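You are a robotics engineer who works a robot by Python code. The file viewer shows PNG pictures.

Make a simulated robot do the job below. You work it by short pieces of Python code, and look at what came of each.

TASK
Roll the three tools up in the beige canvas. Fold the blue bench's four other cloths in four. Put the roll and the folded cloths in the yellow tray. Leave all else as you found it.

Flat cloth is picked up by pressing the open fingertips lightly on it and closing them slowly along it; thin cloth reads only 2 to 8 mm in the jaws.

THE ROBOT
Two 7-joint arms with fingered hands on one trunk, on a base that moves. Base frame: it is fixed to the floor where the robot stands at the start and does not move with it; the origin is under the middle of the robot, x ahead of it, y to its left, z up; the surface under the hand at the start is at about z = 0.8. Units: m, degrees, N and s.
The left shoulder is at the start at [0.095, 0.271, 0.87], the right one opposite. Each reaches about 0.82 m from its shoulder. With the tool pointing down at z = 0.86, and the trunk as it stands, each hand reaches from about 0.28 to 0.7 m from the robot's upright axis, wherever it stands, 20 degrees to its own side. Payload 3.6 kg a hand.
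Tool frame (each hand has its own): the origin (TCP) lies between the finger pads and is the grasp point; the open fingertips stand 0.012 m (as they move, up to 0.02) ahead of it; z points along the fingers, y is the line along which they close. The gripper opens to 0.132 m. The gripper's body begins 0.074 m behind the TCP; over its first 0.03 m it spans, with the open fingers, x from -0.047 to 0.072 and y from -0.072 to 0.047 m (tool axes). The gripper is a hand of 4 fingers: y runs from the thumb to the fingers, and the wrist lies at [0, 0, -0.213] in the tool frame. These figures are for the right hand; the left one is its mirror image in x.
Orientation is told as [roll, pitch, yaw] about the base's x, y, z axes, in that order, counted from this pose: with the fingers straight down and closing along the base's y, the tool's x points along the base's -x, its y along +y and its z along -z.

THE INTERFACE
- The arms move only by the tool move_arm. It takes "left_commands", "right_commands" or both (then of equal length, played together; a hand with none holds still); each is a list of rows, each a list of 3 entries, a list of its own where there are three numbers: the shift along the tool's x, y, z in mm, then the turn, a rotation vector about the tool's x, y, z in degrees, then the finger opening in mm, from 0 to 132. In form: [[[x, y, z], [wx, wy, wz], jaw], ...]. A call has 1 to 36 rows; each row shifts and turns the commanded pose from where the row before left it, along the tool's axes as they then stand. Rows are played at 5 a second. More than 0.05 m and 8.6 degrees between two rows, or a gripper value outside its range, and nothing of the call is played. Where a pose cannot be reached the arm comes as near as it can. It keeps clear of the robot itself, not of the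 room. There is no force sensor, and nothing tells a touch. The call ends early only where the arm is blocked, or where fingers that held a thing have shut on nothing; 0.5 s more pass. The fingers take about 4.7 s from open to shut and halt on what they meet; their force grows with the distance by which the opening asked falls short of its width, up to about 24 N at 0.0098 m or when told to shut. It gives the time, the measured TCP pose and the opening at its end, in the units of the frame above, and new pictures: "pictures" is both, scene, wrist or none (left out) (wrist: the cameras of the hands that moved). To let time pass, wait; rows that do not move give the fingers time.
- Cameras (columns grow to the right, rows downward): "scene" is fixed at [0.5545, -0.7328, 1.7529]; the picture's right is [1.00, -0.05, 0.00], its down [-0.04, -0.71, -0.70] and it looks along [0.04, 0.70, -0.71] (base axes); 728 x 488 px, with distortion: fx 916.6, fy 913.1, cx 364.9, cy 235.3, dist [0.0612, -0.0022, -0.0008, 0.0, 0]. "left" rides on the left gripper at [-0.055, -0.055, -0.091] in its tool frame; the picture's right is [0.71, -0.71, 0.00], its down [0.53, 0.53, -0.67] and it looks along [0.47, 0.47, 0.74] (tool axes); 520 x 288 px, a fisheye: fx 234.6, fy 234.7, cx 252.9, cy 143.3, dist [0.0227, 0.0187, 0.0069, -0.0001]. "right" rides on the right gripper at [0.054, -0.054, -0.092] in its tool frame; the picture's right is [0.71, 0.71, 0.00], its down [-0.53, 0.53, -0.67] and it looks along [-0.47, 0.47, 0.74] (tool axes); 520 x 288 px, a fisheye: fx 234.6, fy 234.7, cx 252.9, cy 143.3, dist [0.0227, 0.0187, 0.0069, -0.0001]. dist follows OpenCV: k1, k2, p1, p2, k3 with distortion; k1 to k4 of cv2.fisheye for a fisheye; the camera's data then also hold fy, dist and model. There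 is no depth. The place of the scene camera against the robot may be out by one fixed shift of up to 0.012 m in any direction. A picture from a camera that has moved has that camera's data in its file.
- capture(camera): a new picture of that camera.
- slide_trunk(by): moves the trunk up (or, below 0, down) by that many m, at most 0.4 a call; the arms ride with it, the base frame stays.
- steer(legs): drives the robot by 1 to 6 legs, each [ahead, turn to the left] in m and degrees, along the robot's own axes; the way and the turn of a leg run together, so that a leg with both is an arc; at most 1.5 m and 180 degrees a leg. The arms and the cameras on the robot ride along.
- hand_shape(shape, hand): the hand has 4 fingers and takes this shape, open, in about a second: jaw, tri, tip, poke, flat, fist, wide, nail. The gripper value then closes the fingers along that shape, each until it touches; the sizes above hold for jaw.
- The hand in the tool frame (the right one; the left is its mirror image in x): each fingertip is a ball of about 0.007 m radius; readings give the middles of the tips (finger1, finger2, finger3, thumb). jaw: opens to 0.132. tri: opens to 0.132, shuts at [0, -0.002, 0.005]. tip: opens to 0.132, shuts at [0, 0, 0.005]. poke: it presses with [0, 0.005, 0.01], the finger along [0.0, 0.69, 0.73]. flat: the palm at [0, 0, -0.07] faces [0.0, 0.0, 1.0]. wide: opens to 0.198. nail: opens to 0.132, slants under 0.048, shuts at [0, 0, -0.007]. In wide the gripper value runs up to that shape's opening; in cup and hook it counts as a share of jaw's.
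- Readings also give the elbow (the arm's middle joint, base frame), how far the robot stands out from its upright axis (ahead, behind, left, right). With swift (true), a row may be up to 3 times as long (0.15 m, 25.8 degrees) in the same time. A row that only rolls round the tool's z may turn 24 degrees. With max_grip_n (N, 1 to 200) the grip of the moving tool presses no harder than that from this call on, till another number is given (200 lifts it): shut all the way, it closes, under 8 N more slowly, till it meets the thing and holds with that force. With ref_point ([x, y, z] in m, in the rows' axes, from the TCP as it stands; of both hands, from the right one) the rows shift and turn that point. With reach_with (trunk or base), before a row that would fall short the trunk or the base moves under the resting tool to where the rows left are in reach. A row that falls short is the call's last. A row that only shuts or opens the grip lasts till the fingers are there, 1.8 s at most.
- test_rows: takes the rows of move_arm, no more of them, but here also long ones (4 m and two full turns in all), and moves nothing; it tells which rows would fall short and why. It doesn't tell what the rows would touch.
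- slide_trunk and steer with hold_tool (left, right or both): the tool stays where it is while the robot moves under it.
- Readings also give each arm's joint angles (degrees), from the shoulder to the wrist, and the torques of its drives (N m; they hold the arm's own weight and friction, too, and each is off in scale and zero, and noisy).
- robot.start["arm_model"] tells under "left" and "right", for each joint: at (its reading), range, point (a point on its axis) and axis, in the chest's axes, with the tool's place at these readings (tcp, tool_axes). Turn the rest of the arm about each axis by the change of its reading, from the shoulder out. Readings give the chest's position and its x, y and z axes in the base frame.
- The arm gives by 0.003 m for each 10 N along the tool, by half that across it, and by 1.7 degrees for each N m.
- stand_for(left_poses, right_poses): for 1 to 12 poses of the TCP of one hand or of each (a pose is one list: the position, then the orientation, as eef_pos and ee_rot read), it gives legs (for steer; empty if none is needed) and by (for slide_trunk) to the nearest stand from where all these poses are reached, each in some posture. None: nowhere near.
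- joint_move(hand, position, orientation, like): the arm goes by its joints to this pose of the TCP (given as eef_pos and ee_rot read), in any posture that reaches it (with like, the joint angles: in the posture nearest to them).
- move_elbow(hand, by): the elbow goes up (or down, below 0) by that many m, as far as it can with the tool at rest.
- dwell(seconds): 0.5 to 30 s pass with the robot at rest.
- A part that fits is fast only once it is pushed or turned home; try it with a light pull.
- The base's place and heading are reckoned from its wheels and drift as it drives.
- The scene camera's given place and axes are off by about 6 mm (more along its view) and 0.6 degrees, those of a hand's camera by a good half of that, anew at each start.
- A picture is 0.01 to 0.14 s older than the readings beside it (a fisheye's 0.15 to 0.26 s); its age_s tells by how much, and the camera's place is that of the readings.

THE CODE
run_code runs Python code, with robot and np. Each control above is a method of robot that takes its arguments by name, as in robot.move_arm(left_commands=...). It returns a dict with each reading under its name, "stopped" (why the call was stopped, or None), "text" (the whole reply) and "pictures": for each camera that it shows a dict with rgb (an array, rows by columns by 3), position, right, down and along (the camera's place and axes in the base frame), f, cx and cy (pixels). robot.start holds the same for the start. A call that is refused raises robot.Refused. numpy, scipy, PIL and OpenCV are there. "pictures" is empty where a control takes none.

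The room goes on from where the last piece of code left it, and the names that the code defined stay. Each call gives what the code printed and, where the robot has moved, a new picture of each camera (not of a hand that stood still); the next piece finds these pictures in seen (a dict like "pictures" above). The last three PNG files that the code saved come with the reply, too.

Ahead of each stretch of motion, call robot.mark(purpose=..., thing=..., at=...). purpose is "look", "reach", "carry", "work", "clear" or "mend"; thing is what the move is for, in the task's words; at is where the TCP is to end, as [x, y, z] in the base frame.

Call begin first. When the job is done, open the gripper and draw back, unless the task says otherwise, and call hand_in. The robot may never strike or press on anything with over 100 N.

Request:
begin()

```text
The code runs in /workdir/runs/start0.
t: 0.0
left_eef_pos: [0.455, 0.3136, 1.0423]
left_ee_rot: [-0.1, -0.2, -0.3]
left_gripper_width: 0.132
left_shape: jaw
left_fingertips: [[-0.0731, -0.0001, 0.0051], [0.0004, 0.0726, 0.0056], [0.0721, -0.0005, 0.005], [0.0, -0.0727, 0.0051]]
left_joint angles: [170.0, 67.0, -121.3, 68.6, -43.9, 115.4, -60.7]
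left_joint torques: [9.37, -3.68, 3.12, -3.65, -0.03, -0.01, 0.08]
left_elbow: [0.2251, 0.4199, 1.1129]
right_eef_pos: [0.4664, -0.1261, 0.9848]
right_ee_rot: [0.4, -0.1, -0.2]
right_gripper_width: 0.132
right_shape: jaw
right_fingertips: [[0.073, 0.0004, 0.0047], [-0.0001, 0.072, 0.0043], [-0.0717, -0.0004, 0.005], [-0.0001, -0.0724, 0.0045]]
right_joint angles: [158.4, 50.5, -103.7, 74.0, 139.6, -103.2, -36.4]
right_joint torques: [11.7, 1.9, 3.51, -2.62, -0.06, -0.04, -0.09]
right_elbow: [0.286, -0.3369, 1.1112]
trunk travel left (down, up): [-0.116, 0.559]
robot x, y, heading: [0.0009, 0.0008, -0.1]
stands out: [0.55, 0.25, 0.5, 0.41]
chest position: [0.0623, 0.0, 0.8391]
chest axes: [[0.9559, 0.0, -0.2938], [0.0, 1.0, 0.0], [0.2938, 0.0, 0.9559]]
at 0 s; pictures: scene, right, left
```

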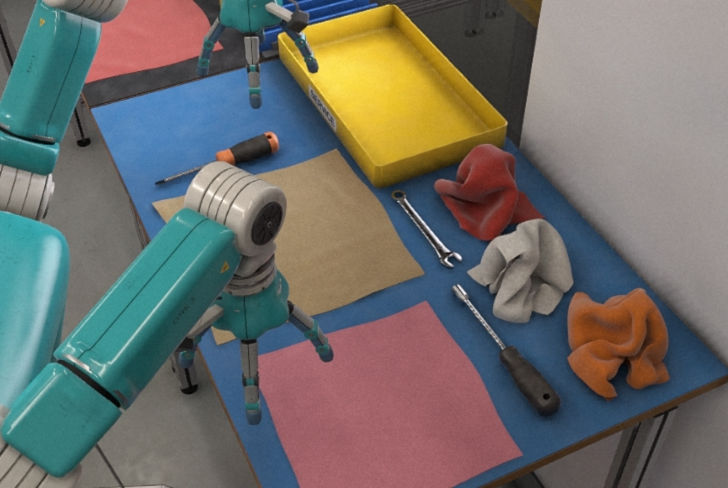

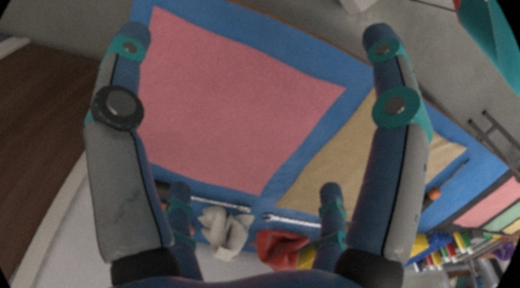

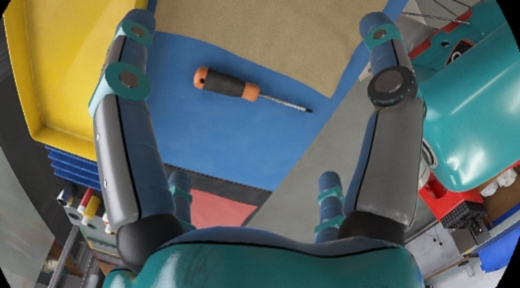

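```python
import numpy as np, cv2, json, os
from PIL import Image
print(robot.start.keys())
print(robot.start['text'][:3000] if 'text' in robot.start else '')
P=robot.start['pictures']
for k,v in P.items():
    print(k,{a:(b if a!='rgb' else b.shape) for a,b in v.items()})
print(robot.start['arm_model'])
def save(name,img,s=2):
    im=cv2.resize(img,None,fx=s,fy=s,interpolation=cv2.INTER_CUBIC)
    Image.fromarray(im).save(name)
save('s0.png',P['scene']['rgb'],2.5)
save('r0.png',P['right']['rgb'],3)
save('l0.png',P['left']['rgb'],3)
print(os.getcwd(), os.listdir('.'))
print([m for m in dir(robot) if not m.startswith('_')])
```

```text
dict_keys(['stopped', 'text', 't', 'left_eef_pos', 'left_ee_rot', 'left_gripper_width', 'left_shape', 'left_fingertips', 'left_joint angles', 'left_joint torques', 'left_elbow', 'right_eef_pos', 'right_ee_rot', 'right_gripper_width', 'right_shape', 'right_fingertips', 'right_joint angles', 'right_joint torques', 'right_elbow', 'trunk travel left (down, up)', 'robot x, y, heading', 'stands out', 'chest position', 'chest axes', 'pictures', 'arm_model'])
t: 0.0
left_eef_pos: [0.455, 0.3136, 1.0423]
left_ee_rot: [-0.1, -0.2, -0.3]
left_gripper_width: 0.132
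left_shape: jaw
left_fingertips: [[-0.0731, -0.0001, 0.0051], [0.0004, 0.0726, 0.0056], [0.0721, -0.0005, 0.005], [0.0, -0.0727, 0.0051]]
left_joint angles: [170.0, 67.0, -121.3, 68.6, -43.9, 115.4, -60.7]
left_joint torques: [9.37, -3.68, 3.12, -3.65, -0.03, -0.01, 0.08]
left_elbow: [0.2251, 0.4199, 1.1129]
right_eef_pos: [0.4664, -0.1261, 0.9848]
right_ee_rot: [0.4, -0.1, -0.2]
right_gripper_width: 0.132
right_shape: jaw
right_fingertips: [[0.073, 0.0004, 0.0047], [-0.0001, 0.072, 0.0043], [-0.0717, -0.0004, 0.005], [-0.0001, -0.0724, 0.0045]]
right_joint angles: [158.4, 50.5, -103.7, 74.0, 139.6, -103.2, -36.4]
right_joint torques: [11.7, 1.9, 3.51, -2.62, -0.06, -0.04, -0.09]
right_elbow: [0.286, -0.3369, 1.1112]
trunk travel left (down, up): [-0.116, 0.559]
robot x, y, heading: [0.0009, 0.0008, -0.1]
stands out: [0.55, 0.25, 0.5, 0.41]
chest position: [0.0623, 0.0, 0.8391]
chest axes: [[0.9559, 0.0, -0.2938], [0.0, 1.0, 0.0], [0.2938, 0.0, 0.9559]]
scene {'position': array([ 0.5545, -0.7328,  1.7529]), 'right': array([ 0.9986, -0.0519,  0.    ]), 'down': array([-0.037 , -0.7106, -0.7026]), 'along': array([ 0.0365,  0.7016, -0.7116]), 'f': 916.6, 'cx': 364.9, 'cy': 235.3, 'fy': 913.1, 'dist': array([ 0.0612, -0.0022, -0.0008,  0.    ,  0.    ]), 'model': 'radial', 'age_s': 0.121, 'rgb': (488, 728, 3)}
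right {'position': array([ 0.4122, -0.181 ,  1.0767]), 'right': array([-0.7051,  0.7091,  0.0036]), 'down': array([0.5261, 0.5197, 0.6731]), 'along': array([ 0.4755,  0.4766, -0.7394]), 'f': 234.6, 'cx': 252.9, 'cy': 143.3, 'fy': 234.7, 'dist': array([ 0.0227,  0.0187,  0.0069, -0.0001]), 'model': 'fisheye', 'age_s': 0.197, 'rgb': (288, 520, 3)}
left {'position': array([0.5089, 0.2591, 1.1336]), 'right': array([-0.7108, -0.7034, -0.0029]), 'down': array([-0.5264,  0.5291,  0.6655]), 'along': array([-0.4666,  0.4746, -0.7463]), 'f': 234.6, 'cx': 252.9, 'cy': 143.3, 'fy': 234.7, 'dist': array([ 0.0227,  0.0187,  0.0069, -0.0001]), 'model': 'fisheye', 'age_s': 0.235, 'rgb': (288, 520, 3)}
{'left': {'at': [170.04, 67.04, -121.3, 68.63, -43.9, 115.43, -60.73], 'range': [[-66.0, 170.0], [-23.0, 147.0], [-147.0, 147.0], [2.0, 144.0], [-164.0, 164.0], [-115.0, 115.0], [-172.0, 172.0]], 'point': [[0.0187, 0.2146, 0.0012], [0.0221, 0.2708, 0.0394], [0.0325, 0.3216, 0.1173], [0.0748, 0.42, 0.3099], [0.1285, 0.4011, 0.388], [0.2502, 0.314, 0.5143], [0.2666, 0.3139, 0.4618]], 'axis': [[0.0003, -0.9553, -0.2955], [-0.9851, -0.0511, 0.1642], [-0.1106, -0.5426, -0.8327], [0.7733, 0.4793, -0.415], [-0.6217, 0.4447, -0.6448], [0.471, 0.87, 0.146], [-0.2982, 0.0013, 0.9545]], 'slides': [False, False, False, False, False, False, False], 'tcp': [0.3137, 0.3137, 0.3111], 'tool_axes': [[-0.9545, 0.0047, -0.2982], [0.0049, 1.0, 0.0002], [0.2982, -0.0013, -0.9545]]}, 'right': {'at': [158.42, 50.47, -103.72, 73.98, 139.62, -103.2, -36.41], 'range': [[-66.0, 170.0], [-23.0, 147.0], [-147.0, 147.0], [2.0, 144.0], [-164.0, 164.0], [-115.0, 115.0], [-172.0, 172.0]], 'point': [[0.0187, -0.2146, 0.0012], [0.026, -0.2712, 0.0383], [0.0547, -0.2987, 0.123], [0.1338, -0.3369, 0.3251], [0.1838, -0.2804, 0.3856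], [0.2787, -0.1276, 0.4629], [0.295, -0.1272, 0.4104]], 'axis': [[-0.0003, -0.9553, 0.2955], [0.9303, -0.1087, -0.3504], [0.3066, -0.2945, 0.9052], [-0.8559, 0.3308, 0.3975], [0.4849, 0.7805, 0.3945], [0.7684, -0.5956, 0.234], [0.2959, 0.0065, -0.9552]], 'slides': [False, False, False, False, False, False, False], 'tcp': [0.3417, -0.1262, 0.2595], 'tool_axes': [[-0.9552, 0.0026, -0.2959], [0.0006, 1.0, 0.007], [0.2959, 0.0065, -0.9552]]}}
/workdir/runs/start0 ['now.json', '.link', 's0.png', '.new', '.mark', '.shown', 'l0.png', 'printed.txt', 'pics', 'r0.png']
['Refused', 'start']
at 0 s; pictures: s0.png, r0.png, l0.png
```

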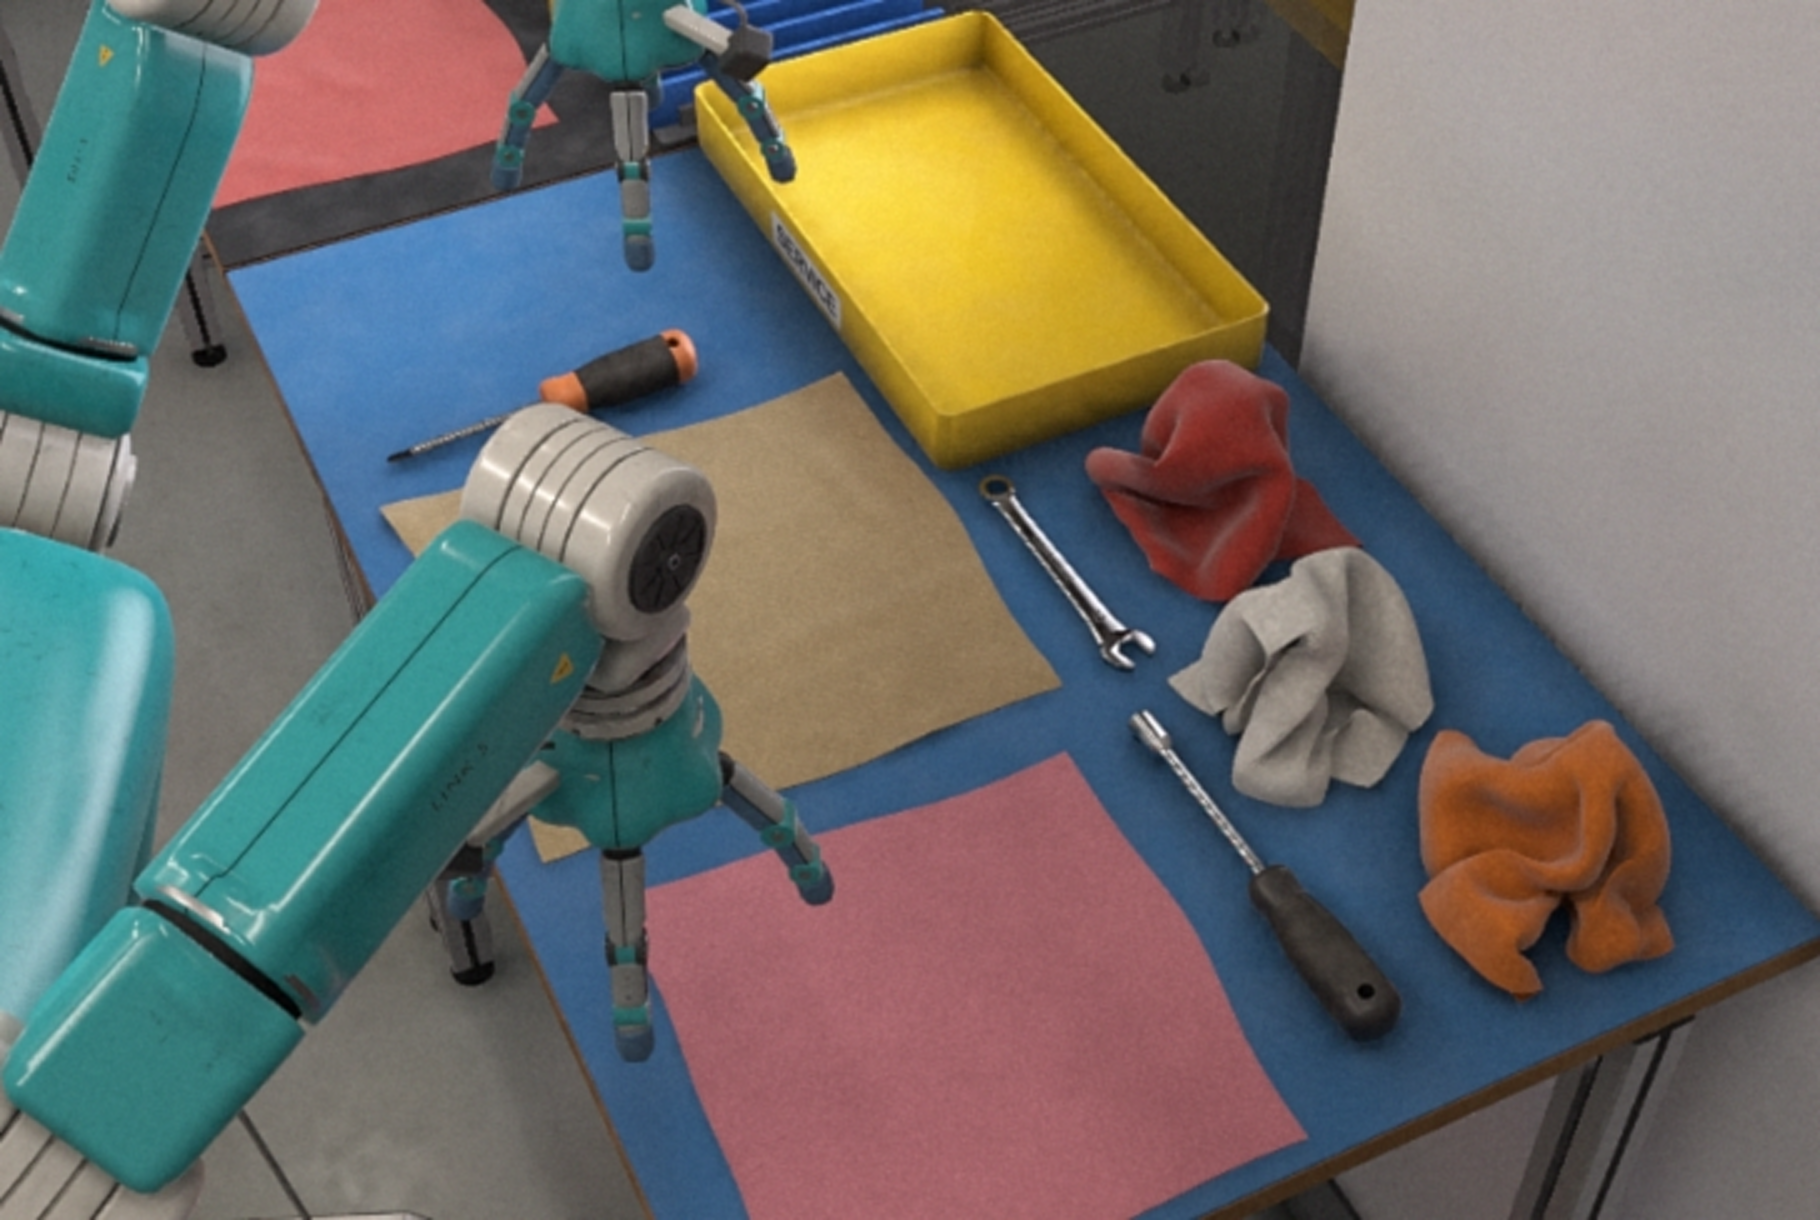

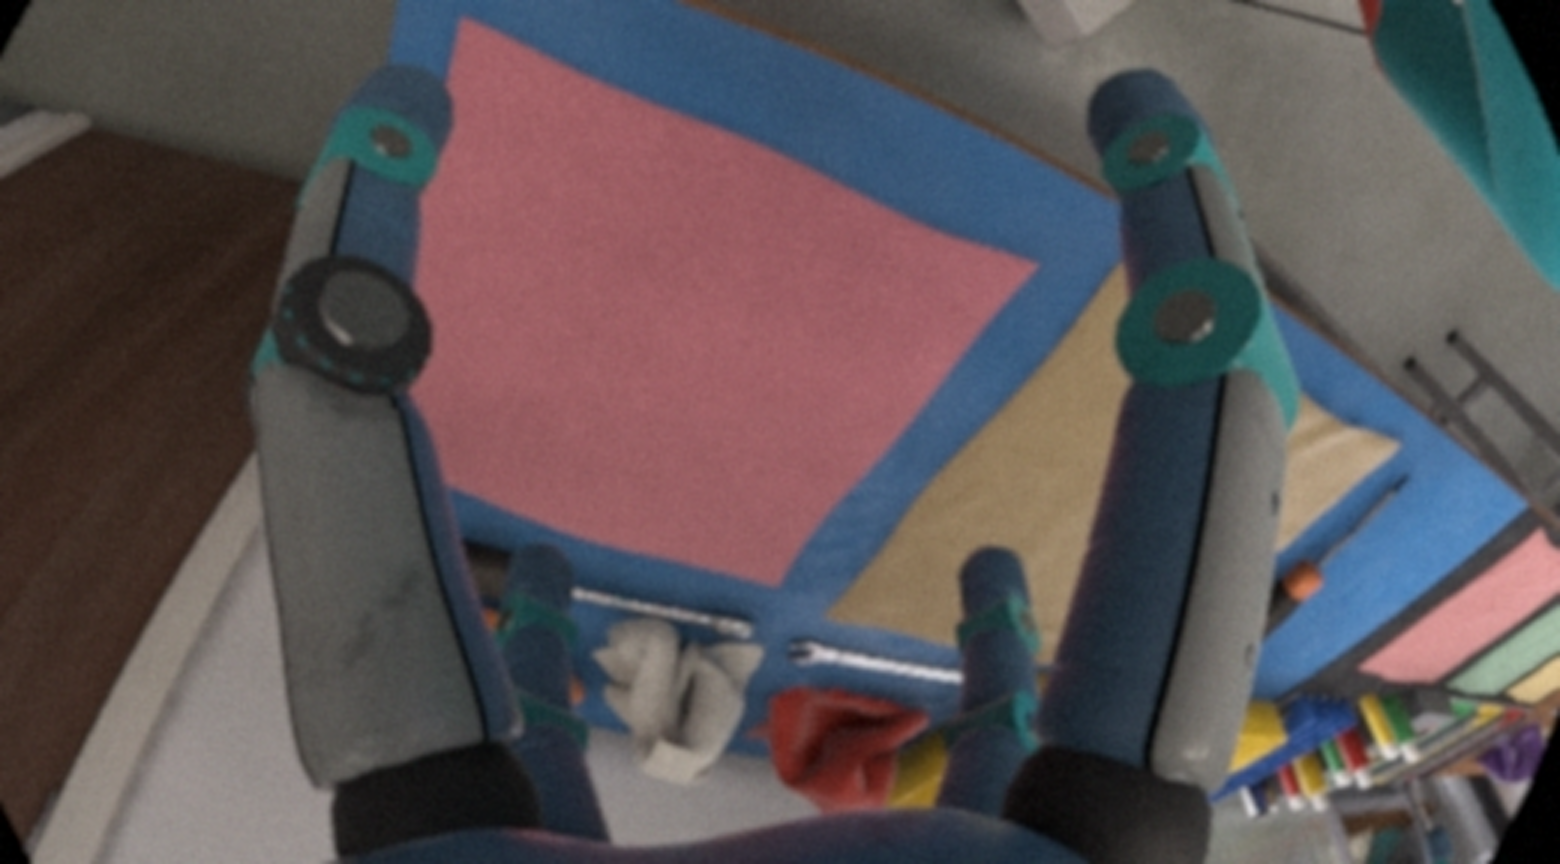

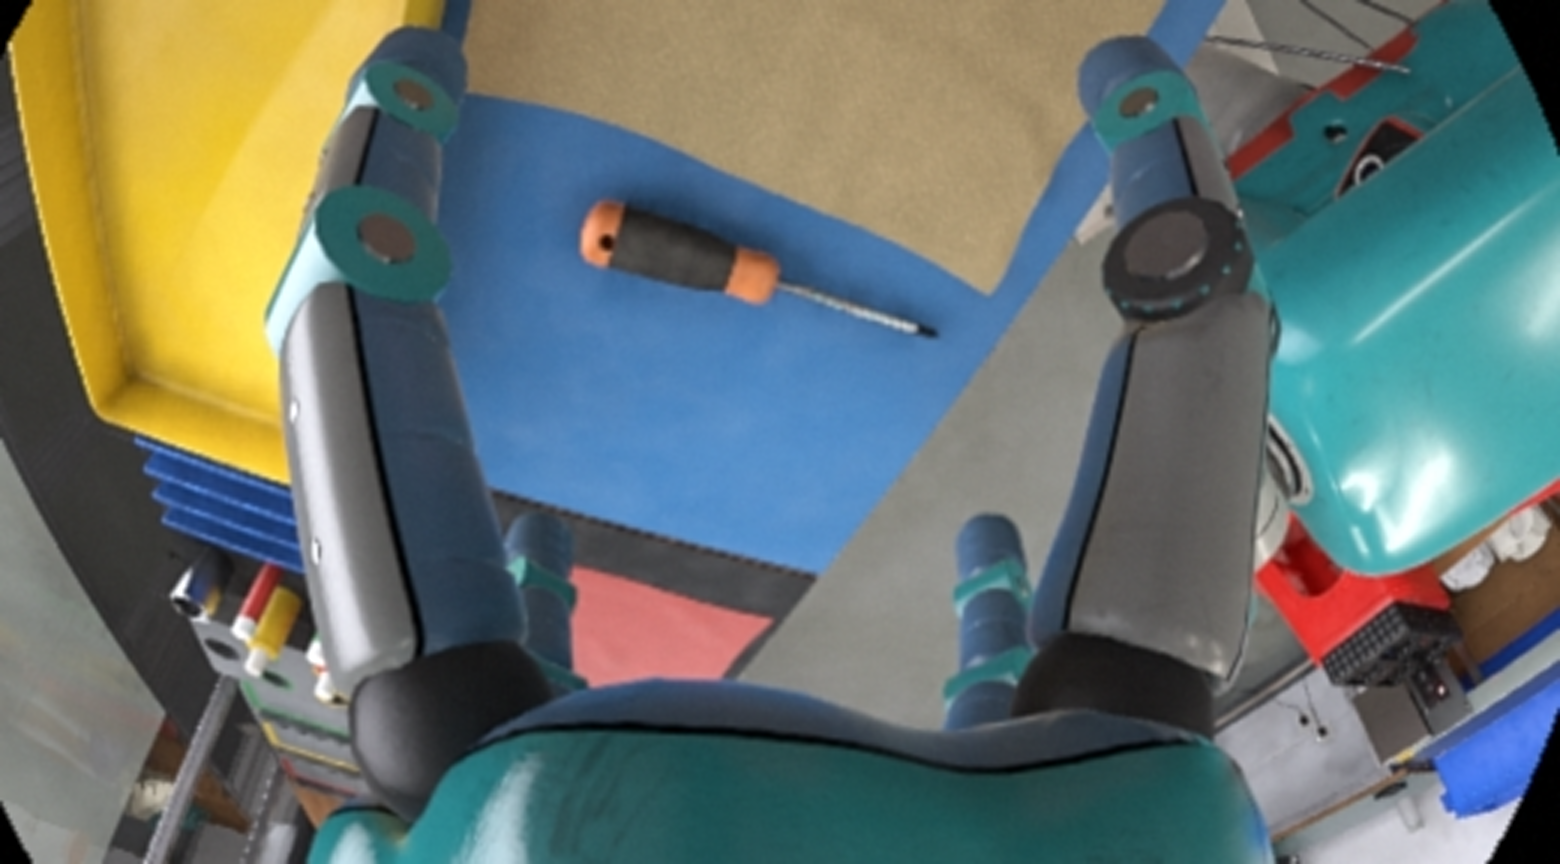

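```python
lib = r'''
import numpy as np, cv2
from PIL import Image
from scipy.spatial.transform import Rotation as Rot, Slerp
def camR(c): return np.array([c['right'],c['down'],c['along']],float)
def proj(c,Pw):
    Pw=np.asarray(Pw,float); sh=Pw.shape[:-1]
    q=(Pw.reshape(-1,3)-np.asarray(c['position']))@camR(c).T
    d=np.asarray(c['dist'])
    if c['model']=='fisheye':
        r=np.hypot(q[:,0],q[:,1])+1e-12; th=np.arctan2(r,q[:,2])
        td=th*(1+d[0]*th**2+d[1]*th**4+d[2]*th**6+d[3]*th**8)
        x=q[:,0]/r*td; y=q[:,1]/r*td
    else:
        a=q[:,0]/q[:,2]; b=q[:,1]/q[:,2]; r2=a*a+b*b
        k=1+d[0]*r2+d[1]*r2**2+d[4]*r2**3
        x=a*k+2*d[2]*a*b+d[3]*(r2+2*a*a); y=b*k+d[2]*(r2+2*b*b)+2*d[3]*a*b
    return np.stack([c['f']*x+c['cx'],c['fy']*y+c['cy']],-1).reshape(sh+(2,))
def ray(c,uv):
    u,v=uv; x=(u-c['cx'])/c['f']; y=(v-c['cy'])/c['fy']; d=np.asarray(c['dist'])
    if c['model']=='fisheye':
        td=np.hypot(x,y)+1e-12; th=td
        for _ in range(30):
            f=th*(1+d[0]*th**2+d[1]*th**4+d[2]*th**6+d[3]*th**8)-td
            g=1+3*d[0]*th**2+5*d[1]*th**4+7*d[2]*th**6+9*d[3]*th**8
            th-=f/g
        q=np.array([np.sin(th)*x/td,np.sin(th)*y/td,np.cos(th)])
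    else:
        a,b=x,y
        for _ in range(30):
            r2=a*a+b*b; k=1+d[0]*r2+d[1]*r2**2+d[4]*r2**3
            a,b=(x-2*d[2]*a*b-d[3]*(r2+2*a*a))/k,(y-d[2]*(r2+2*b*b)-2*d[3]*a*b)/k
        q=np.array([a,b,1.]); q/=np.linalg.norm(q)
    return camR(c).T@q
def hit(c,uv,z=0.8):
    r=ray(c,uv); p=np.asarray(c['position']); return p+r*(z-p[2])/r[2]
def tri(obs):
    A=np.zeros((3,3)); b=np.zeros(3)
    for c,uv in obs:
        r=ray(c,uv); M=np.eye(3)-np.outer(r,r); A+=M; b+=M@np.asarray(c['position'])
    p=np.linalg.solve(A,b)
    return p,[float(np.linalg.norm(np.cross(ray(c,uv),p-np.asarray(c['position'])))) for c,uv in obs]
def save(name,img,s=2):
    im=cv2.resize(img,None,fx=s,fy=s,interpolation=cv2.INTER_CUBIC)
    Image.fromarray(im).save(name)
def topimg(c,x0,x1,y0,y1,z=0.8,res=0.001):
    xs=np.arange(x0,x1,res); ys=np.arange(y1,y0,-res)
    X,Y=np.meshgrid(xs,ys); W=np.stack([X,Y,np.full_like(X,z)],-1)
    uv=proj(c,W).astype(np.float32)
    return cv2.remap(c['rgb'],uv[...,0],uv[...,1],cv2.INTER_CUBIC)
def top(c,name,x0=0.2,x1=1.05,y0=-0.5,y1=0.75,z=0.8,res=0.001,grid=0.05,marks=(),gain=1.0):
    im=topimg(c,x0,x1,y0,y1,z,res)
    im=np.clip(im.astype(float)*gain,0,255).astype(np.uint8)
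    ov=im.copy()
    px=lambda x,y:(int(round((x-x0)/res)),int(round((y1-y)/res)))
    if grid:
        for x in np.arange(np.ceil(x0/grid)*grid,x1,grid):
            cv2.line(ov,px(x,y0),px(x,y1),(255,255,255),1)
        for y in np.arange(np.ceil(y0/grid)*grid,y1,grid):
            cv2.line(ov,px(x0,y),px(x1,y),(255,255,255),1)
        im=cv2.addWeighted(im,0.75,ov,0.25,0)
        for x in np.arange(np.ceil(x0/grid)*grid,x1,grid):
            cv2.putText(im,'%.2f'%x,(px(x,y1)[0]-16,12),0,0.42,(255,255,0),1,cv2.LINE_AA)
        for y in np.arange(np.ceil(y0/grid)*grid,y1,grid):
            cv2.putText(im,'%.2f'%y,(0,px(x0,y)[1]+4),0,0.42,(255,255,0),1,cv2.LINE_AA)
    for m in marks:
        cv2.drawMarker(im,px(m[0],m[1]),(0,255,0),cv2.MARKER_CROSS,12,1)
    if name: Image.fromarray(im).save(name)
    return im
'''
open('lib.py','w').write(lib); exec(lib)
top(P['scene'],'t_s.png')
top(P['right'],'t_r.png')
top(P['left'],'t_l.png')
# triangulate a few corners
S,Rr,L=P['scene'],P['right'],P['left']
f=lambda u,v,s:((u+.5)/s-.5,(v+.5)/s-.5)
print('pink far-left',tri([(S,f(1065,751,2.5)),(Rr,f(781,586,3))]))
print('canvas far-right',tri([(S,f(1061,685,2.5)),(Rr,f(826,613,3))]))
print('canvas near-left',tri([(S,f(380,507,2.5)),(L,f(991,294,3))]), tri([(S,f(380,507,2.5)),(Rr,f(1400,444,3))]))
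print('tip',tri([(S,f(388,460,2.5)),(L,f(938,333,3))]))
```

```text
pink far-left (array([0.67903501, 0.09510561, 0.79690817]), [0.011353715632089357, 0.011354182980607034])
canvas far-right (array([0.68047876, 0.14225283, 0.7980018 ]), [0.01076834121419446, 0.010768895106426092])
canvas near-left (array([0.2798288 , 0.30551019, 0.79214712]), [0.0040646957385943655, 0.004065827878162536]) (array([0.30181053, 0.22820815, 0.85951727]), [0.000923145930115113, 0.0009285177710362753])
tip (array([0.28171192, 0.34381859, 0.79592838]), [0.0035480810816554556, 0.0035496197572727813])
at 0 s; pictures: t_s.png, t_r.png, t_l.png
```

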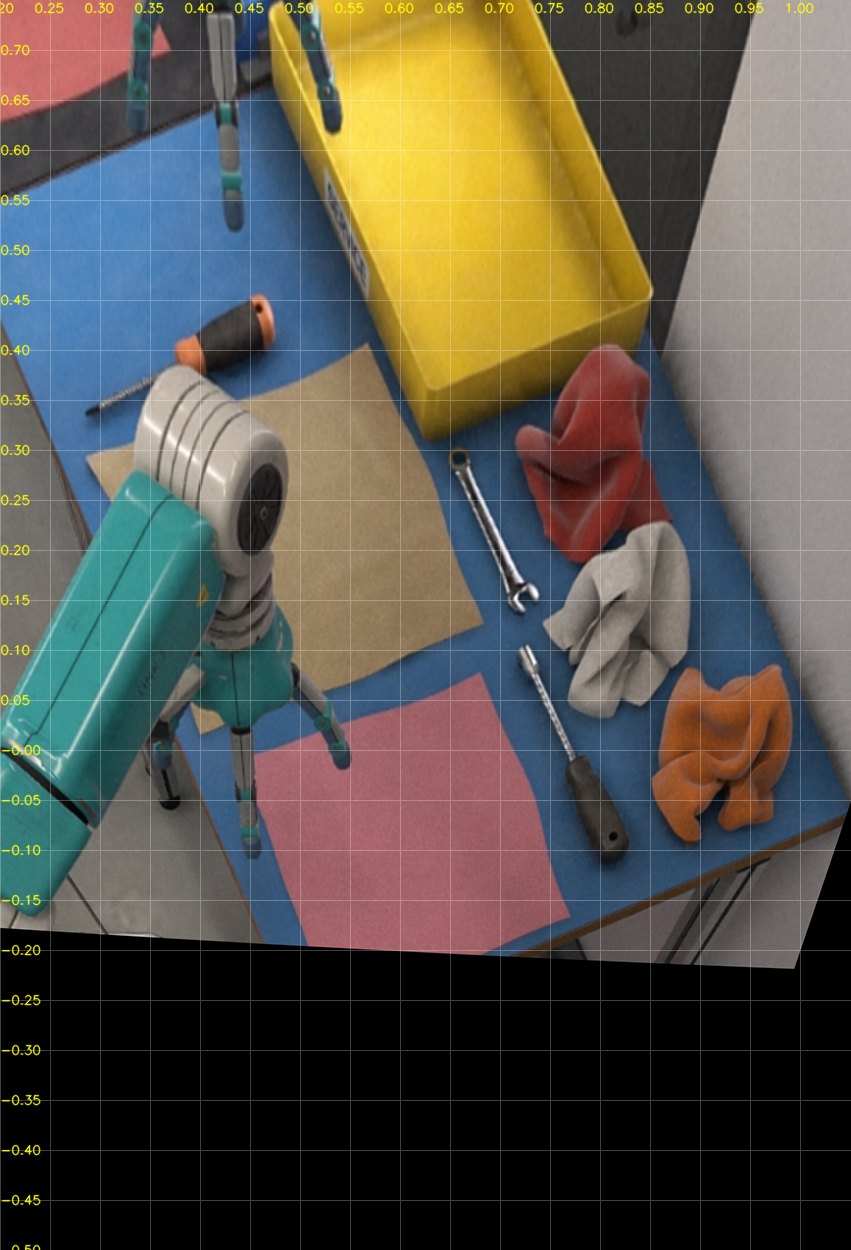

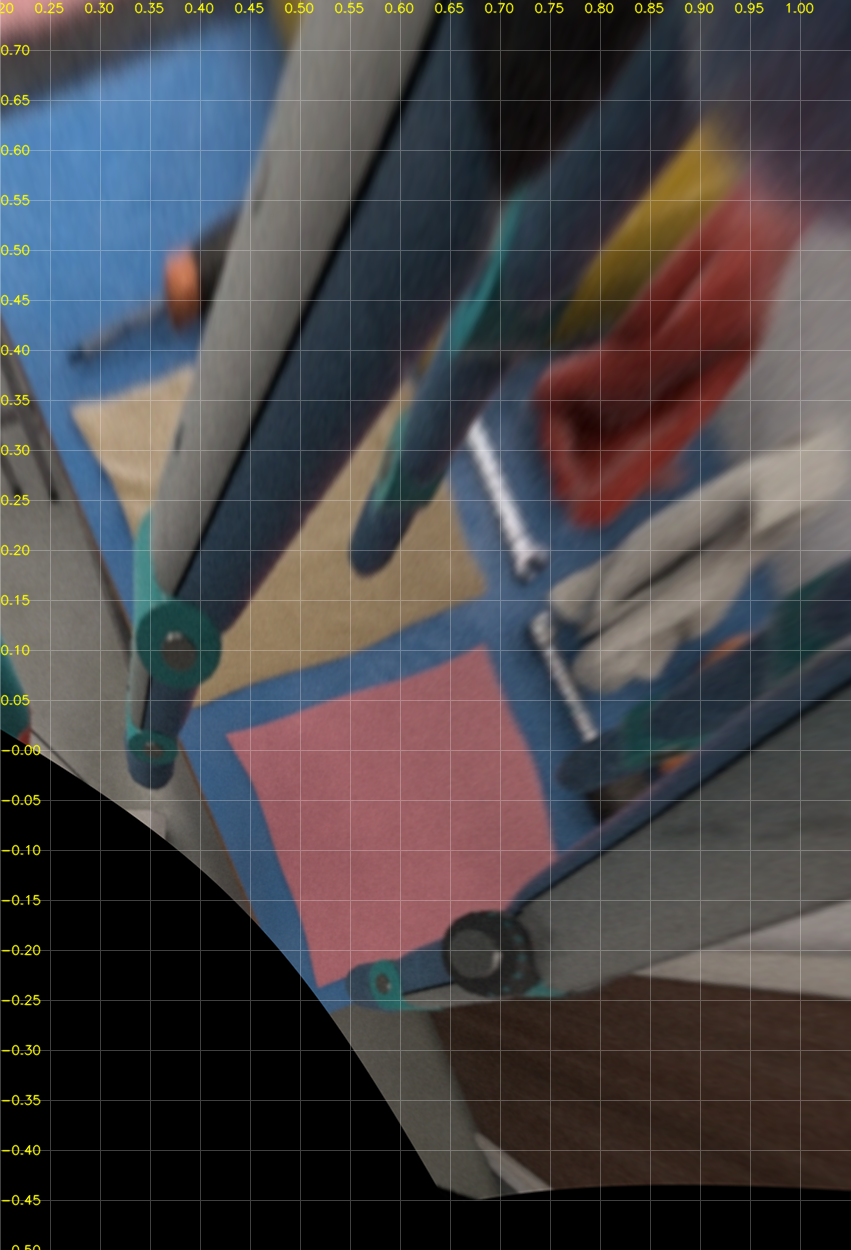

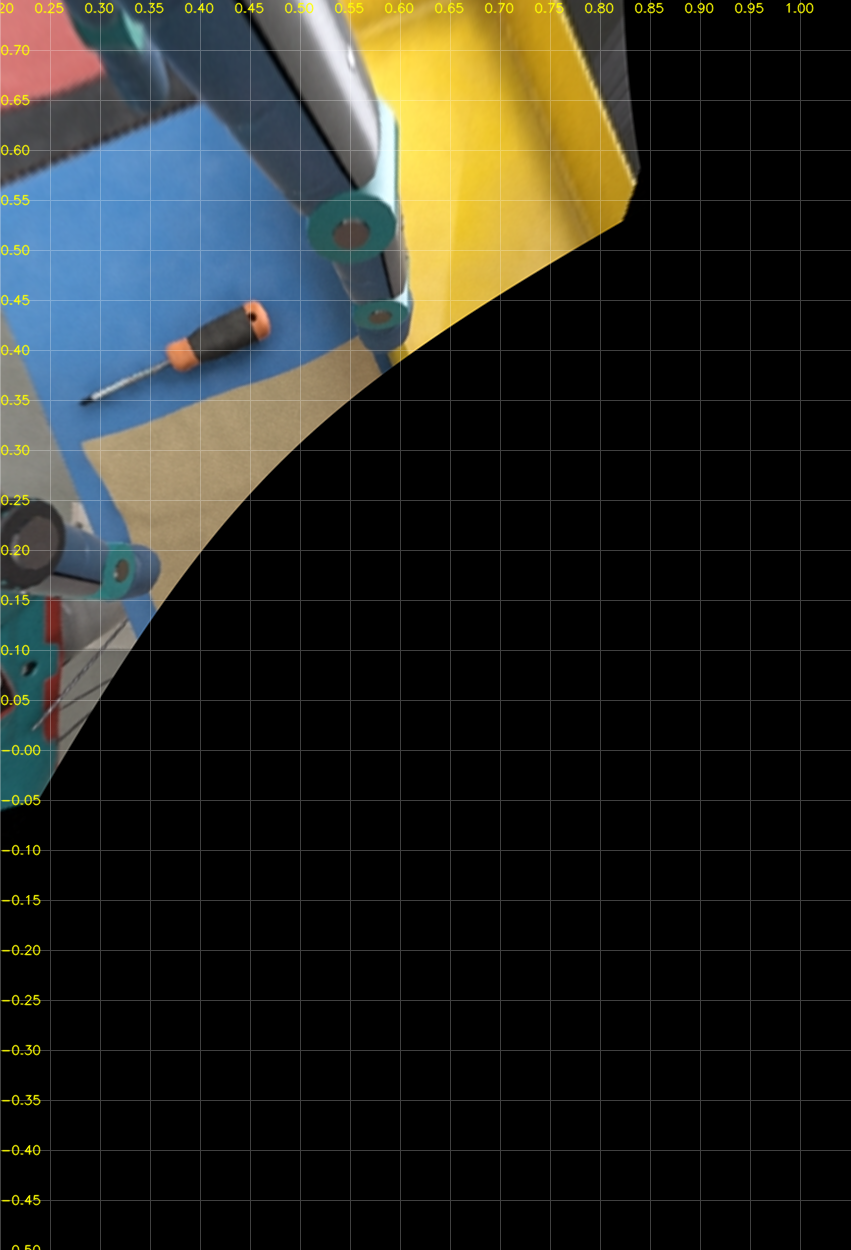

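```python
lib2=r'''
R0=np.diag([-1.,1.,-1.])
def rpy2R(r): return Rot.from_euler('xyz',r,degrees=True).as_matrix()@R0
def R2rpy(R): return Rot.from_matrix(R@R0.T).as_euler('xyz',degrees=True)
def pose(st,h): return np.array(st[h+'_eef_pos'],float),rpy2R(st[h+'_ee_rot'])
def tips(st,h):
    p,R=pose(st,h); return p+np.array(st[h+'_fingertips'])@R.T
def crop(c,name,u0,v0,u1,v1,s=5,pts=(),gain=1.0):
    im=cv2.resize(c['rgb'][v0:v1,u0:u1],None,fx=s,fy=s,interpolation=cv2.INTER_CUBIC)
    im=np.clip(im.astype(float)*gain,0,255).astype(np.uint8)
    for p in pts:
        q=proj(c,p); cv2.drawMarker(im,(int((q[0]-u0+.5)*s),int((q[1]-v0+.5)*s)),(255,255,0),cv2.MARKER_CROSS,10,1)
    if name: Image.fromarray(im).save(name)
    return im
'''
open('lib2.py','w').write(lib2); exec(lib2)
st=robot.start
a=crop(S,None,170,0,350,130,5,tips(st,'left'))
b=crop(S,None,170,300,350,430,5,tips(st,'right'))
Image.fromarray(np.vstack([a,b])).save('a.png')
crop(Rr,'b.png',0,0,520,288,3,tips(st,'right'))
crop(L,'c.png',0,0,520,288,3,tips(st,'left'))
print(proj(S,tips(st,'left')),proj(S,tips(st,'right')))
AM=st['arm_model']
for h in ['left','right']:
    m=AM[h]; pt=np.array(m['point']); ax=np.array(m['axis'])
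    def near(i,j):
        A=np.zeros((3,3));b=np.zeros(3)
        for k in range(i,j):
            M=np.eye(3)-np.outer(ax[k],ax[k]);A+=M;b+=M@pt[k]
        p=np.linalg.solve(A,b);return p,[np.linalg.norm(np.cross(ax[k],p-pt[k])) for k in range(i,j)]
    print(h,near(0,3),near(4,7),near(2,5),m['tcp'])
print(open('now.json').read()[:600])
```

```text
[[305.22377491  58.6314858 ]
 [252.65675883  30.58001386]
 [196.97134878  61.63946095]
 [248.72229638  92.43122166]] [[182.59159834 346.09220863]
 [254.64149391 291.86403982]
 [319.88875865 341.2477429 ]
 [249.39430581 400.88245084]]
left (array([0.02071357, 0.27046109, 0.03065377]), [np.float64(0.011806435099409884), np.float64(0.008861733747916652), np.float64(0.004498093008230027)]) (array([0.25021919, 0.31399492, 0.51428573]), [np.float64(3.7322320533601966e-05), np.float64(2.4319704792991003e-05), np.float64(2.824656430412068e-05)]) (array([0.06561758, 0.43785643, 0.31327497]), [np.float64(0.012319567257161896), np.float64(0.020360108584864978), np.float64(0.012323895885461315)]) [0.3137, 0.3137, 0.3111]
right (array([ 0.02264364, -0.2713258 ,  0.02934063]), [np.float64(0.010868263864748363), np.float64(0.009568452151654193), np.float64(0.0030080607100768457)]) (array([ 0.27872848, -0.12758219,  0.46287257]), [np.float64(3.327341737048077e-05), np.float64(4.3090809957639176e-05), np.float64(2.9714537895072064e-05)]) (array([ 0.13080069, -0.35517894,  0.33378397]), [np.float64(0.012807655950646354), np.float64(0.020457911645289272), np.float64(0.012789984971575172)]) [0.3417, -0.1262, 0.2595]
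{"scene": "pics/001_scene", "right": "pics/001_right", "left": "pics/001_left"}
at 0 s; pictures: a.png, b.png, c.png
```

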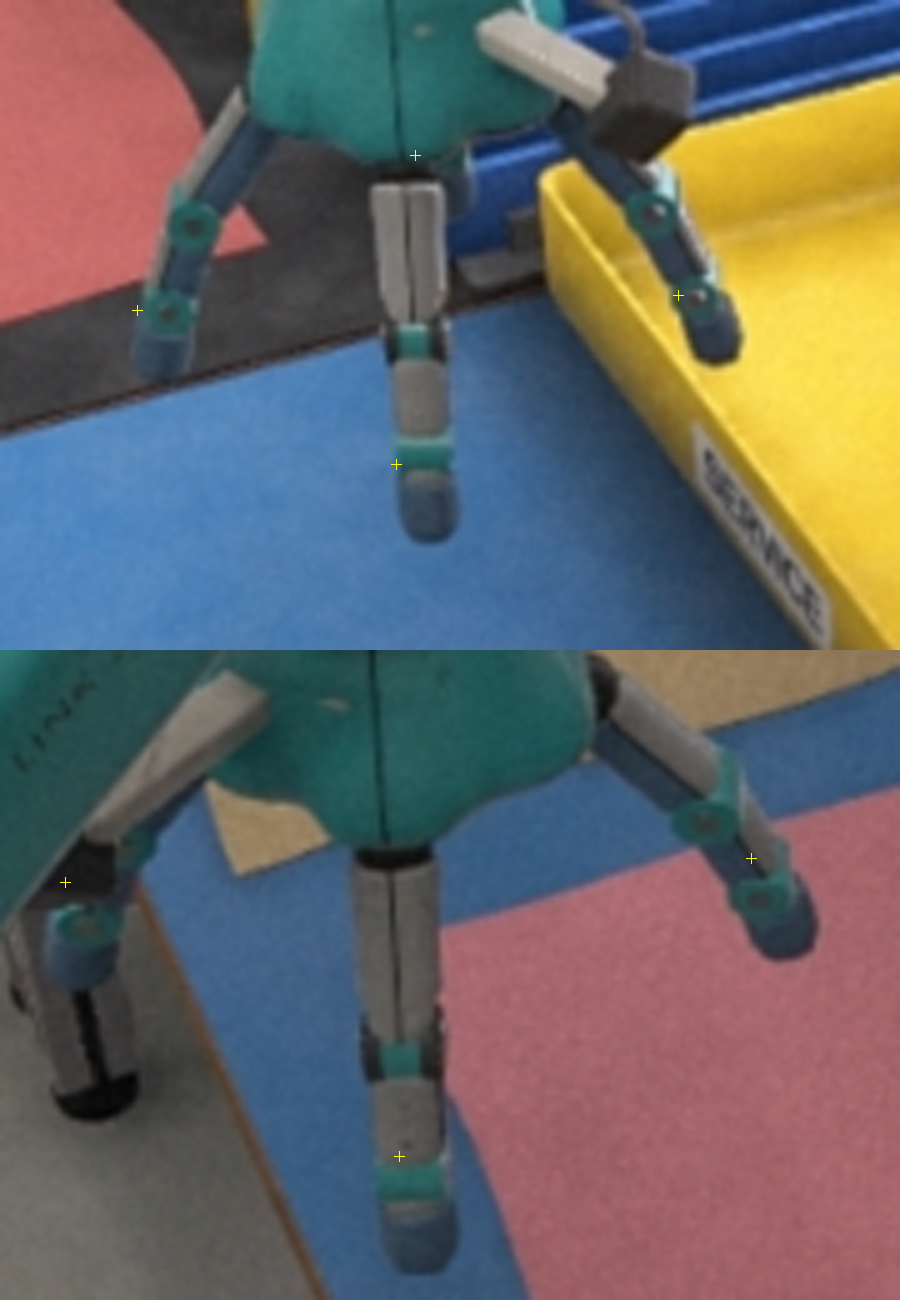

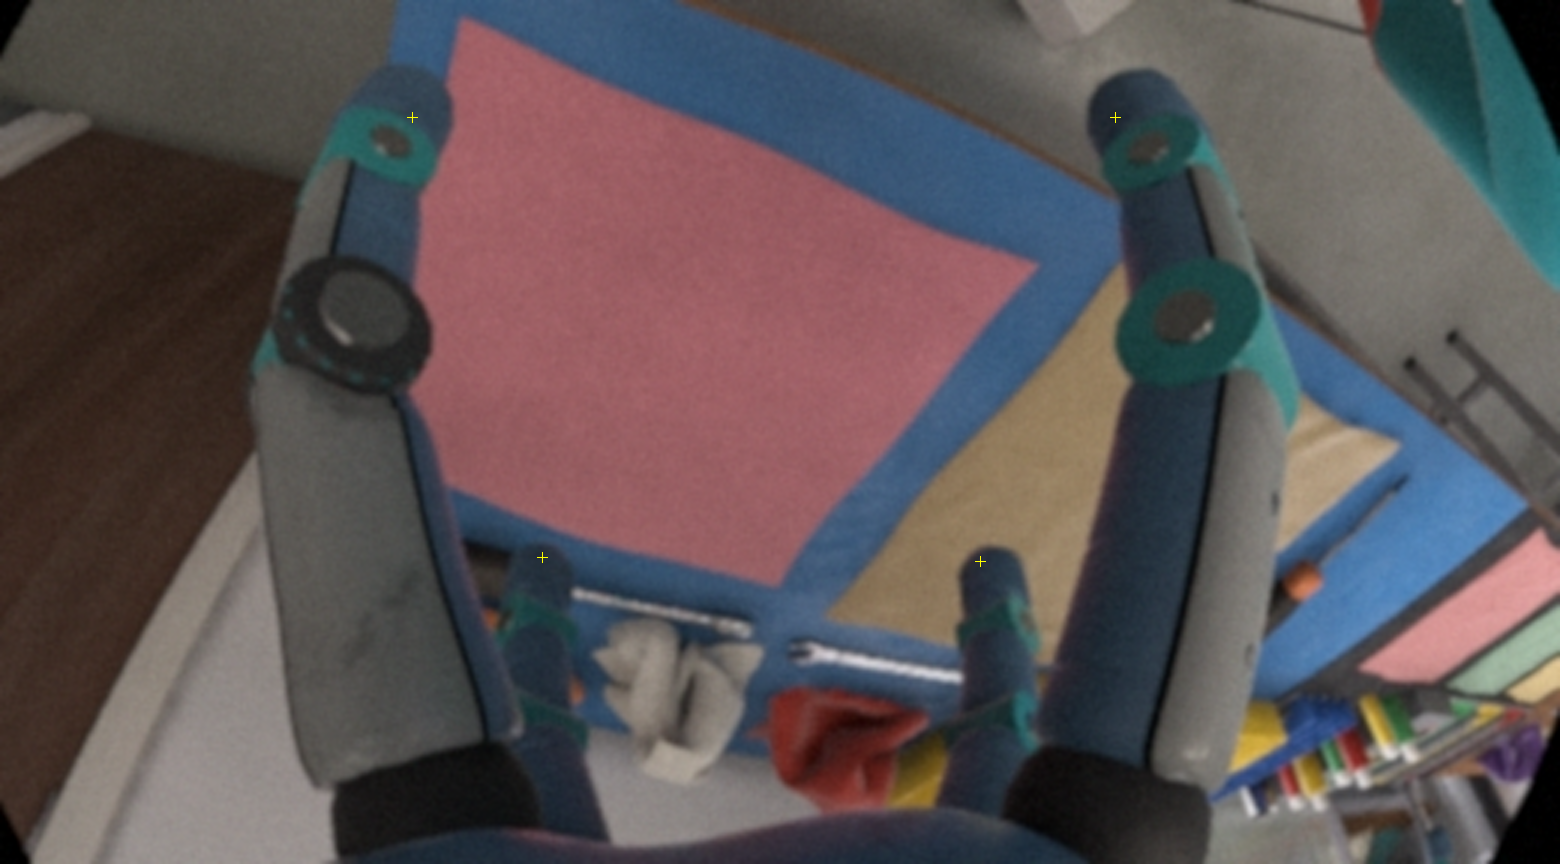

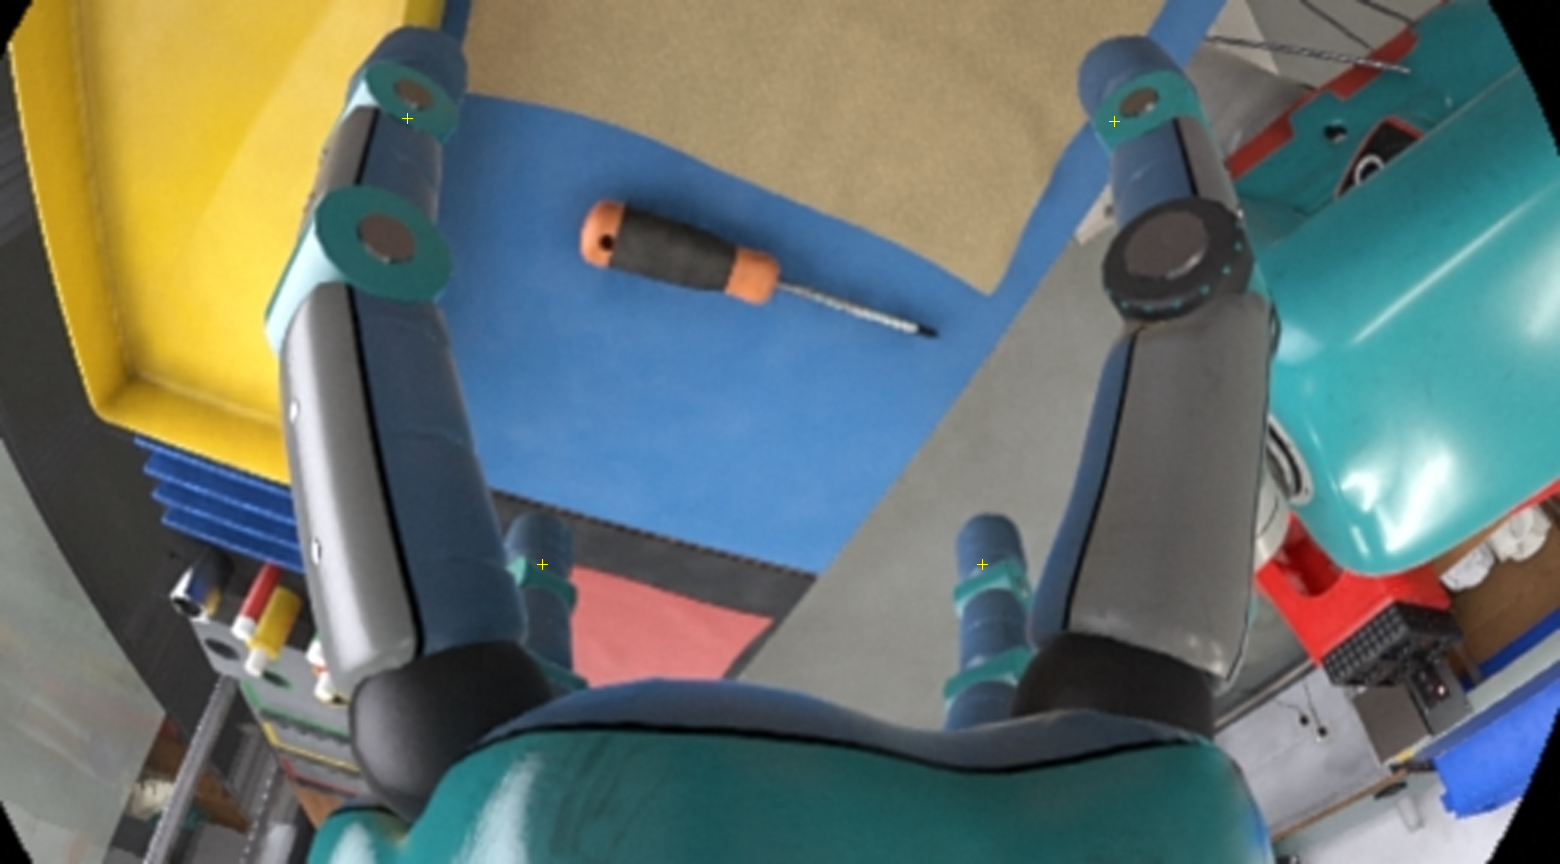

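```python
lib3=r'''
from scipy.optimize import least_squares
CORR={'scene':np.zeros(6),'left':np.zeros(6),'right':np.zeros(6)}
def fix(c,name,cr=None):
    # correction given in the camera's own axes: shift (m), rotation vector (rad)
    cr=CORR[name] if cr is None else cr
    R=camR(c); d=dict(c)
    d['position']=np.asarray(c['position'])+R.T@cr[:3]
    R2=Rot.from_rotvec(cr[3:]).as_matrix().T@R
    d['right'],d['down'],d['along']=R2
    return d
'''
open('lib3.py','w').write(lib3); exec(lib3)
f5=lambda u,v,u0,v0:(u0+(u+.5)/5-.5,v0+(v+.5)/5-.5)
tl,tr=tips(st,'left'),tips(st,'right')
KNOWN=[] # (camname, cam, uv, point, hand, tool-radial dir, tool z, sigma px)
def addtip(cn,c,uv,s_,h,i,sig):
    p,R=pose(s_,h); t=np.array(s_[h+'_fingertips'][i]); rad=np.array([t[0],t[1],0]); rad/=np.linalg.norm(rad)
    KNOWN.append((cn,c,np.array(uv),p+R@t,h,R@rad,R[:,2],sig))
for uv,i in [((714,337),0),((162,350),2),((428,515),3)]: addtip('scene',S,f5(*uv,170,0),st,'left',i,1.)
for uv,i in [((80,308),0),((784,278),2),((420,588),3)]: addtip('scene',S,f5(*uv,170,300),st,'right',i,1.)
for cn,c,l in [('right',Rr,[(400,115),(1140,117),(542,577),(993,578)]),('left',L,[(412,77),(1130,85),(540,545),(988,545)])]:
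    pr=proj(c,tips(st,cn))
    for uv in l:
        uv=np.array(f(*uv,3)); i=int(np.argmin(np.linalg.norm(pr-uv,axis=1))); addtip(cn,c,uv,st,cn,i,1.2)
FEAT=[ # (height over bench or None, observations)
 (0.002,[('scene',S,f(1065,751,2.5)),('right',Rr,f(781,586,3))]),
 (0.002,[('scene',S,f(1061,685,2.5)),('right',Rr,f(826,613,3))]),
 (0.002,[('scene',S,f(380,507,2.5)),('left',L,f(991,294,3)),('right',Rr,f(1400,444,3))]),
 (None,[('scene',S,f(388,460,2.5)),('left',L,f(938,333,3)),('right',Rr,f(1407,478,3))]),
 (None,[('scene',S,f(672,341,2.5)),('left',L,f(605,242,3))]),
 (0.0,[('scene',S,f(226,271,2.5)),('left',L,f(815,575,3)),('right',Rr,f(1535,505,3))]),
]
def solve(verbose=True):
    global ZT
    names=['scene','left','right']
    x0=np.concatenate([np.zeros(18),[0.8,0,0],np.zeros(6)]+[tri([(c,uv) for _,c,uv in o])[0] for _,o in FEAT])
    def res(x):
        cr={n:x[6*i:6*i+6] for i,n in enumerate(names)}; r=[]
        r+=list(cr['scene']/np.array([.008,.008,.01,.007,.007,.007]))
        for n in ['left','right']: r+=list(cr[n]/np.array([.003,.003,.003,.005,.005,.005]))
        r+=[(x[18]-0.8)/.01,x[19]/.002,x[20]/.002]+list(x[21:27]/.002)
        off={'left':x[21:24],'right':x[24:27],'scene':np.zeros(3)}
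        for cn,c,uv,p,h,rad,zz,sig in KNOWN:
            q=p+rad*x[19]+zz*x[20]+(off[h] if cn!=h else 0)
            r+=list((proj(fix(c,cn,cr[cn]),q)-uv)/sig)
        for k,(hh,o) in enumerate(FEAT):
            p=x[27+3*k:30+3*k]
            if hh is not None: r.append((p[2]-x[18]-hh)/.001)
            for cn,c,uv in o: r+=list((proj(fix(c,cn,cr[cn]),p-off[cn])-np.array(uv))/1.0)
        return np.array(r)
    s=least_squares(res,x0,loss='soft_l1',x_scale=0.01)
    for i,n in enumerate(names): CORR[n]=s.x[6*i:6*i+6]
    ZT=s.x[18]
    if verbose:
        np.set_printoptions(precision=4,suppress=True,linewidth=160)
        for n in names: print(n,CORR[n][:3],np.degrees(CORR[n][3:]))
        print('ZT',ZT,'tipoff',s.x[19:21],'armoff',s.x[21:27]); print(s.x[27:].reshape(-1,3)); print(np.round(s.fun,1))
        C=np.linalg.inv(s.jac.T@s.jac); print('sd ZT',np.sqrt(C[18,18]))
    return s
s=solve()
```

```text
scene [-0.006  -0.0075  0.0067] [ 0.3062 -0.0508  0.0653]
left [-0.0018  0.0047  0.0006] [-0.3561  0.2785 -0.182 ]
right [ 0.0001 -0.0017  0.0031] [ 0.1862 -0.5245 -0.2319]
ZT 0.8011396481573968 tipoff [ 0.0013 -0.0005] armoff [ 0.0018  0.0005  0.0011 -0.0012 -0.001  -0.0013]
[[0.6735 0.0947 0.8031]
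 [0.676  0.1432 0.803 ]
 [0.2785 0.3114 0.8034]
 [0.281  0.348  0.8097]
 [0.455  0.423  0.8354]
 [0.1487 0.5576 0.801 ]]
[-0.7 -0.9  0.7  0.8 -0.1  0.2 -0.6  1.6  0.2 -1.2  1.  -0.6  0.  -0.6  1.   0.6 -1.8 -0.8  0.1  0.7 -0.2  0.9  0.3  0.6 -0.6 -0.5 -0.7 -0.2  0.1 -0.4  0.8
 -0.5 -0.7 -0.2 -0.7 -0.1  0.1  0.6  0.1  0.   0.4  0.5  0.2 -0.5 -1.5 -0.2 -0.1 -0.7 -0.  -0.3  0.3  0.4 -0.3  0.5 -0.2 -0.  -0.1  0.  -0.1  0.1 -0.1 -0.1
  0.3  0.2  0.8  0.3  0.   0.2 -0.5 -0.2  0.4 -0.4  0.4 -0.2  0.2  0.2  0.  -0.5  0.3  0.1  0.2  0.2 -0.1  0.2 -0.4  1.1  0.7 -2.5 -0.4]
sd ZT 0.003871905717243482
at 0 s; pictures: none, as the robot has not moved
```

```python
Sf,Rf,Lf=fix(S,'scene'),fix(Rr,'right'),fix(L,'left')
e=[hit(Sf,f(u,v,2.5)) for u,v in [(226,271),(372,595),(500,880),(652,1215)]]
print(np.array(e)); d=e[0]-e[-1]; print(np.degrees(np.arctan2(d[1],d[0]))-90)
e2=[hit(Sf,f(u,v,2.5)) for u,v in [(1200,1216),(1815,938)]]; d=e2[1]-e2[0]; print(e2,np.degrees(np.arctan2(d[1],d[0])))
e2=[hit(Sf,f(u,v,2.5)) for u,v in [(226,271),(695,148)]]; d=e2[1]-e2[0]; print(e2,np.degrees(np.arctan2(d[1],d[0])))
lib4=r'''
TH=22.0
RB=Rot.from_euler('z',TH,degrees=True).as_matrix()   # bench -> base
def B2W(p): return np.asarray(p,float)@RB.T
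def W2B(p): return np.asarray(p,float)@RB
def bcam(c,name):
    d=fix(c,name)
    for k in ['position','right','down','along']: d[k]=W2B(d[k])
    return d
'''
open('lib4.py','w').write(lib4); exec(lib4)
top(bcam(S,'scene'),'t_s.png',0.28,1.0,-0.5,0.5,res=0.0008)
top(bcam(Rr,'right'),'t_r.png',0.28,1.0,-0.5,0.5,res=0.0008)
top(bcam(L,'left'),'t_l.png',0.28,1.0,-0.0,0.5,res=0.0008)
```

```text
[[ 0.1483  0.5576  0.8   ]
 [ 0.2813  0.2395  0.8   ]
 [ 0.3715  0.0247  0.8   ]
 [ 0.4562 -0.1736  0.8   ]]
22.83253599553707
[array([ 0.7077, -0.1874,  0.8   ]), array([ 1.0391, -0.0465,  0.8   ])] 23.024509055736797
[array([0.1483, 0.5576, 0.8   ]), array([0.4631, 0.6891, 0.8   ])] 22.6805088917709
at 0 s; pictures: t_s.png, t_r.png, t_l.png
```

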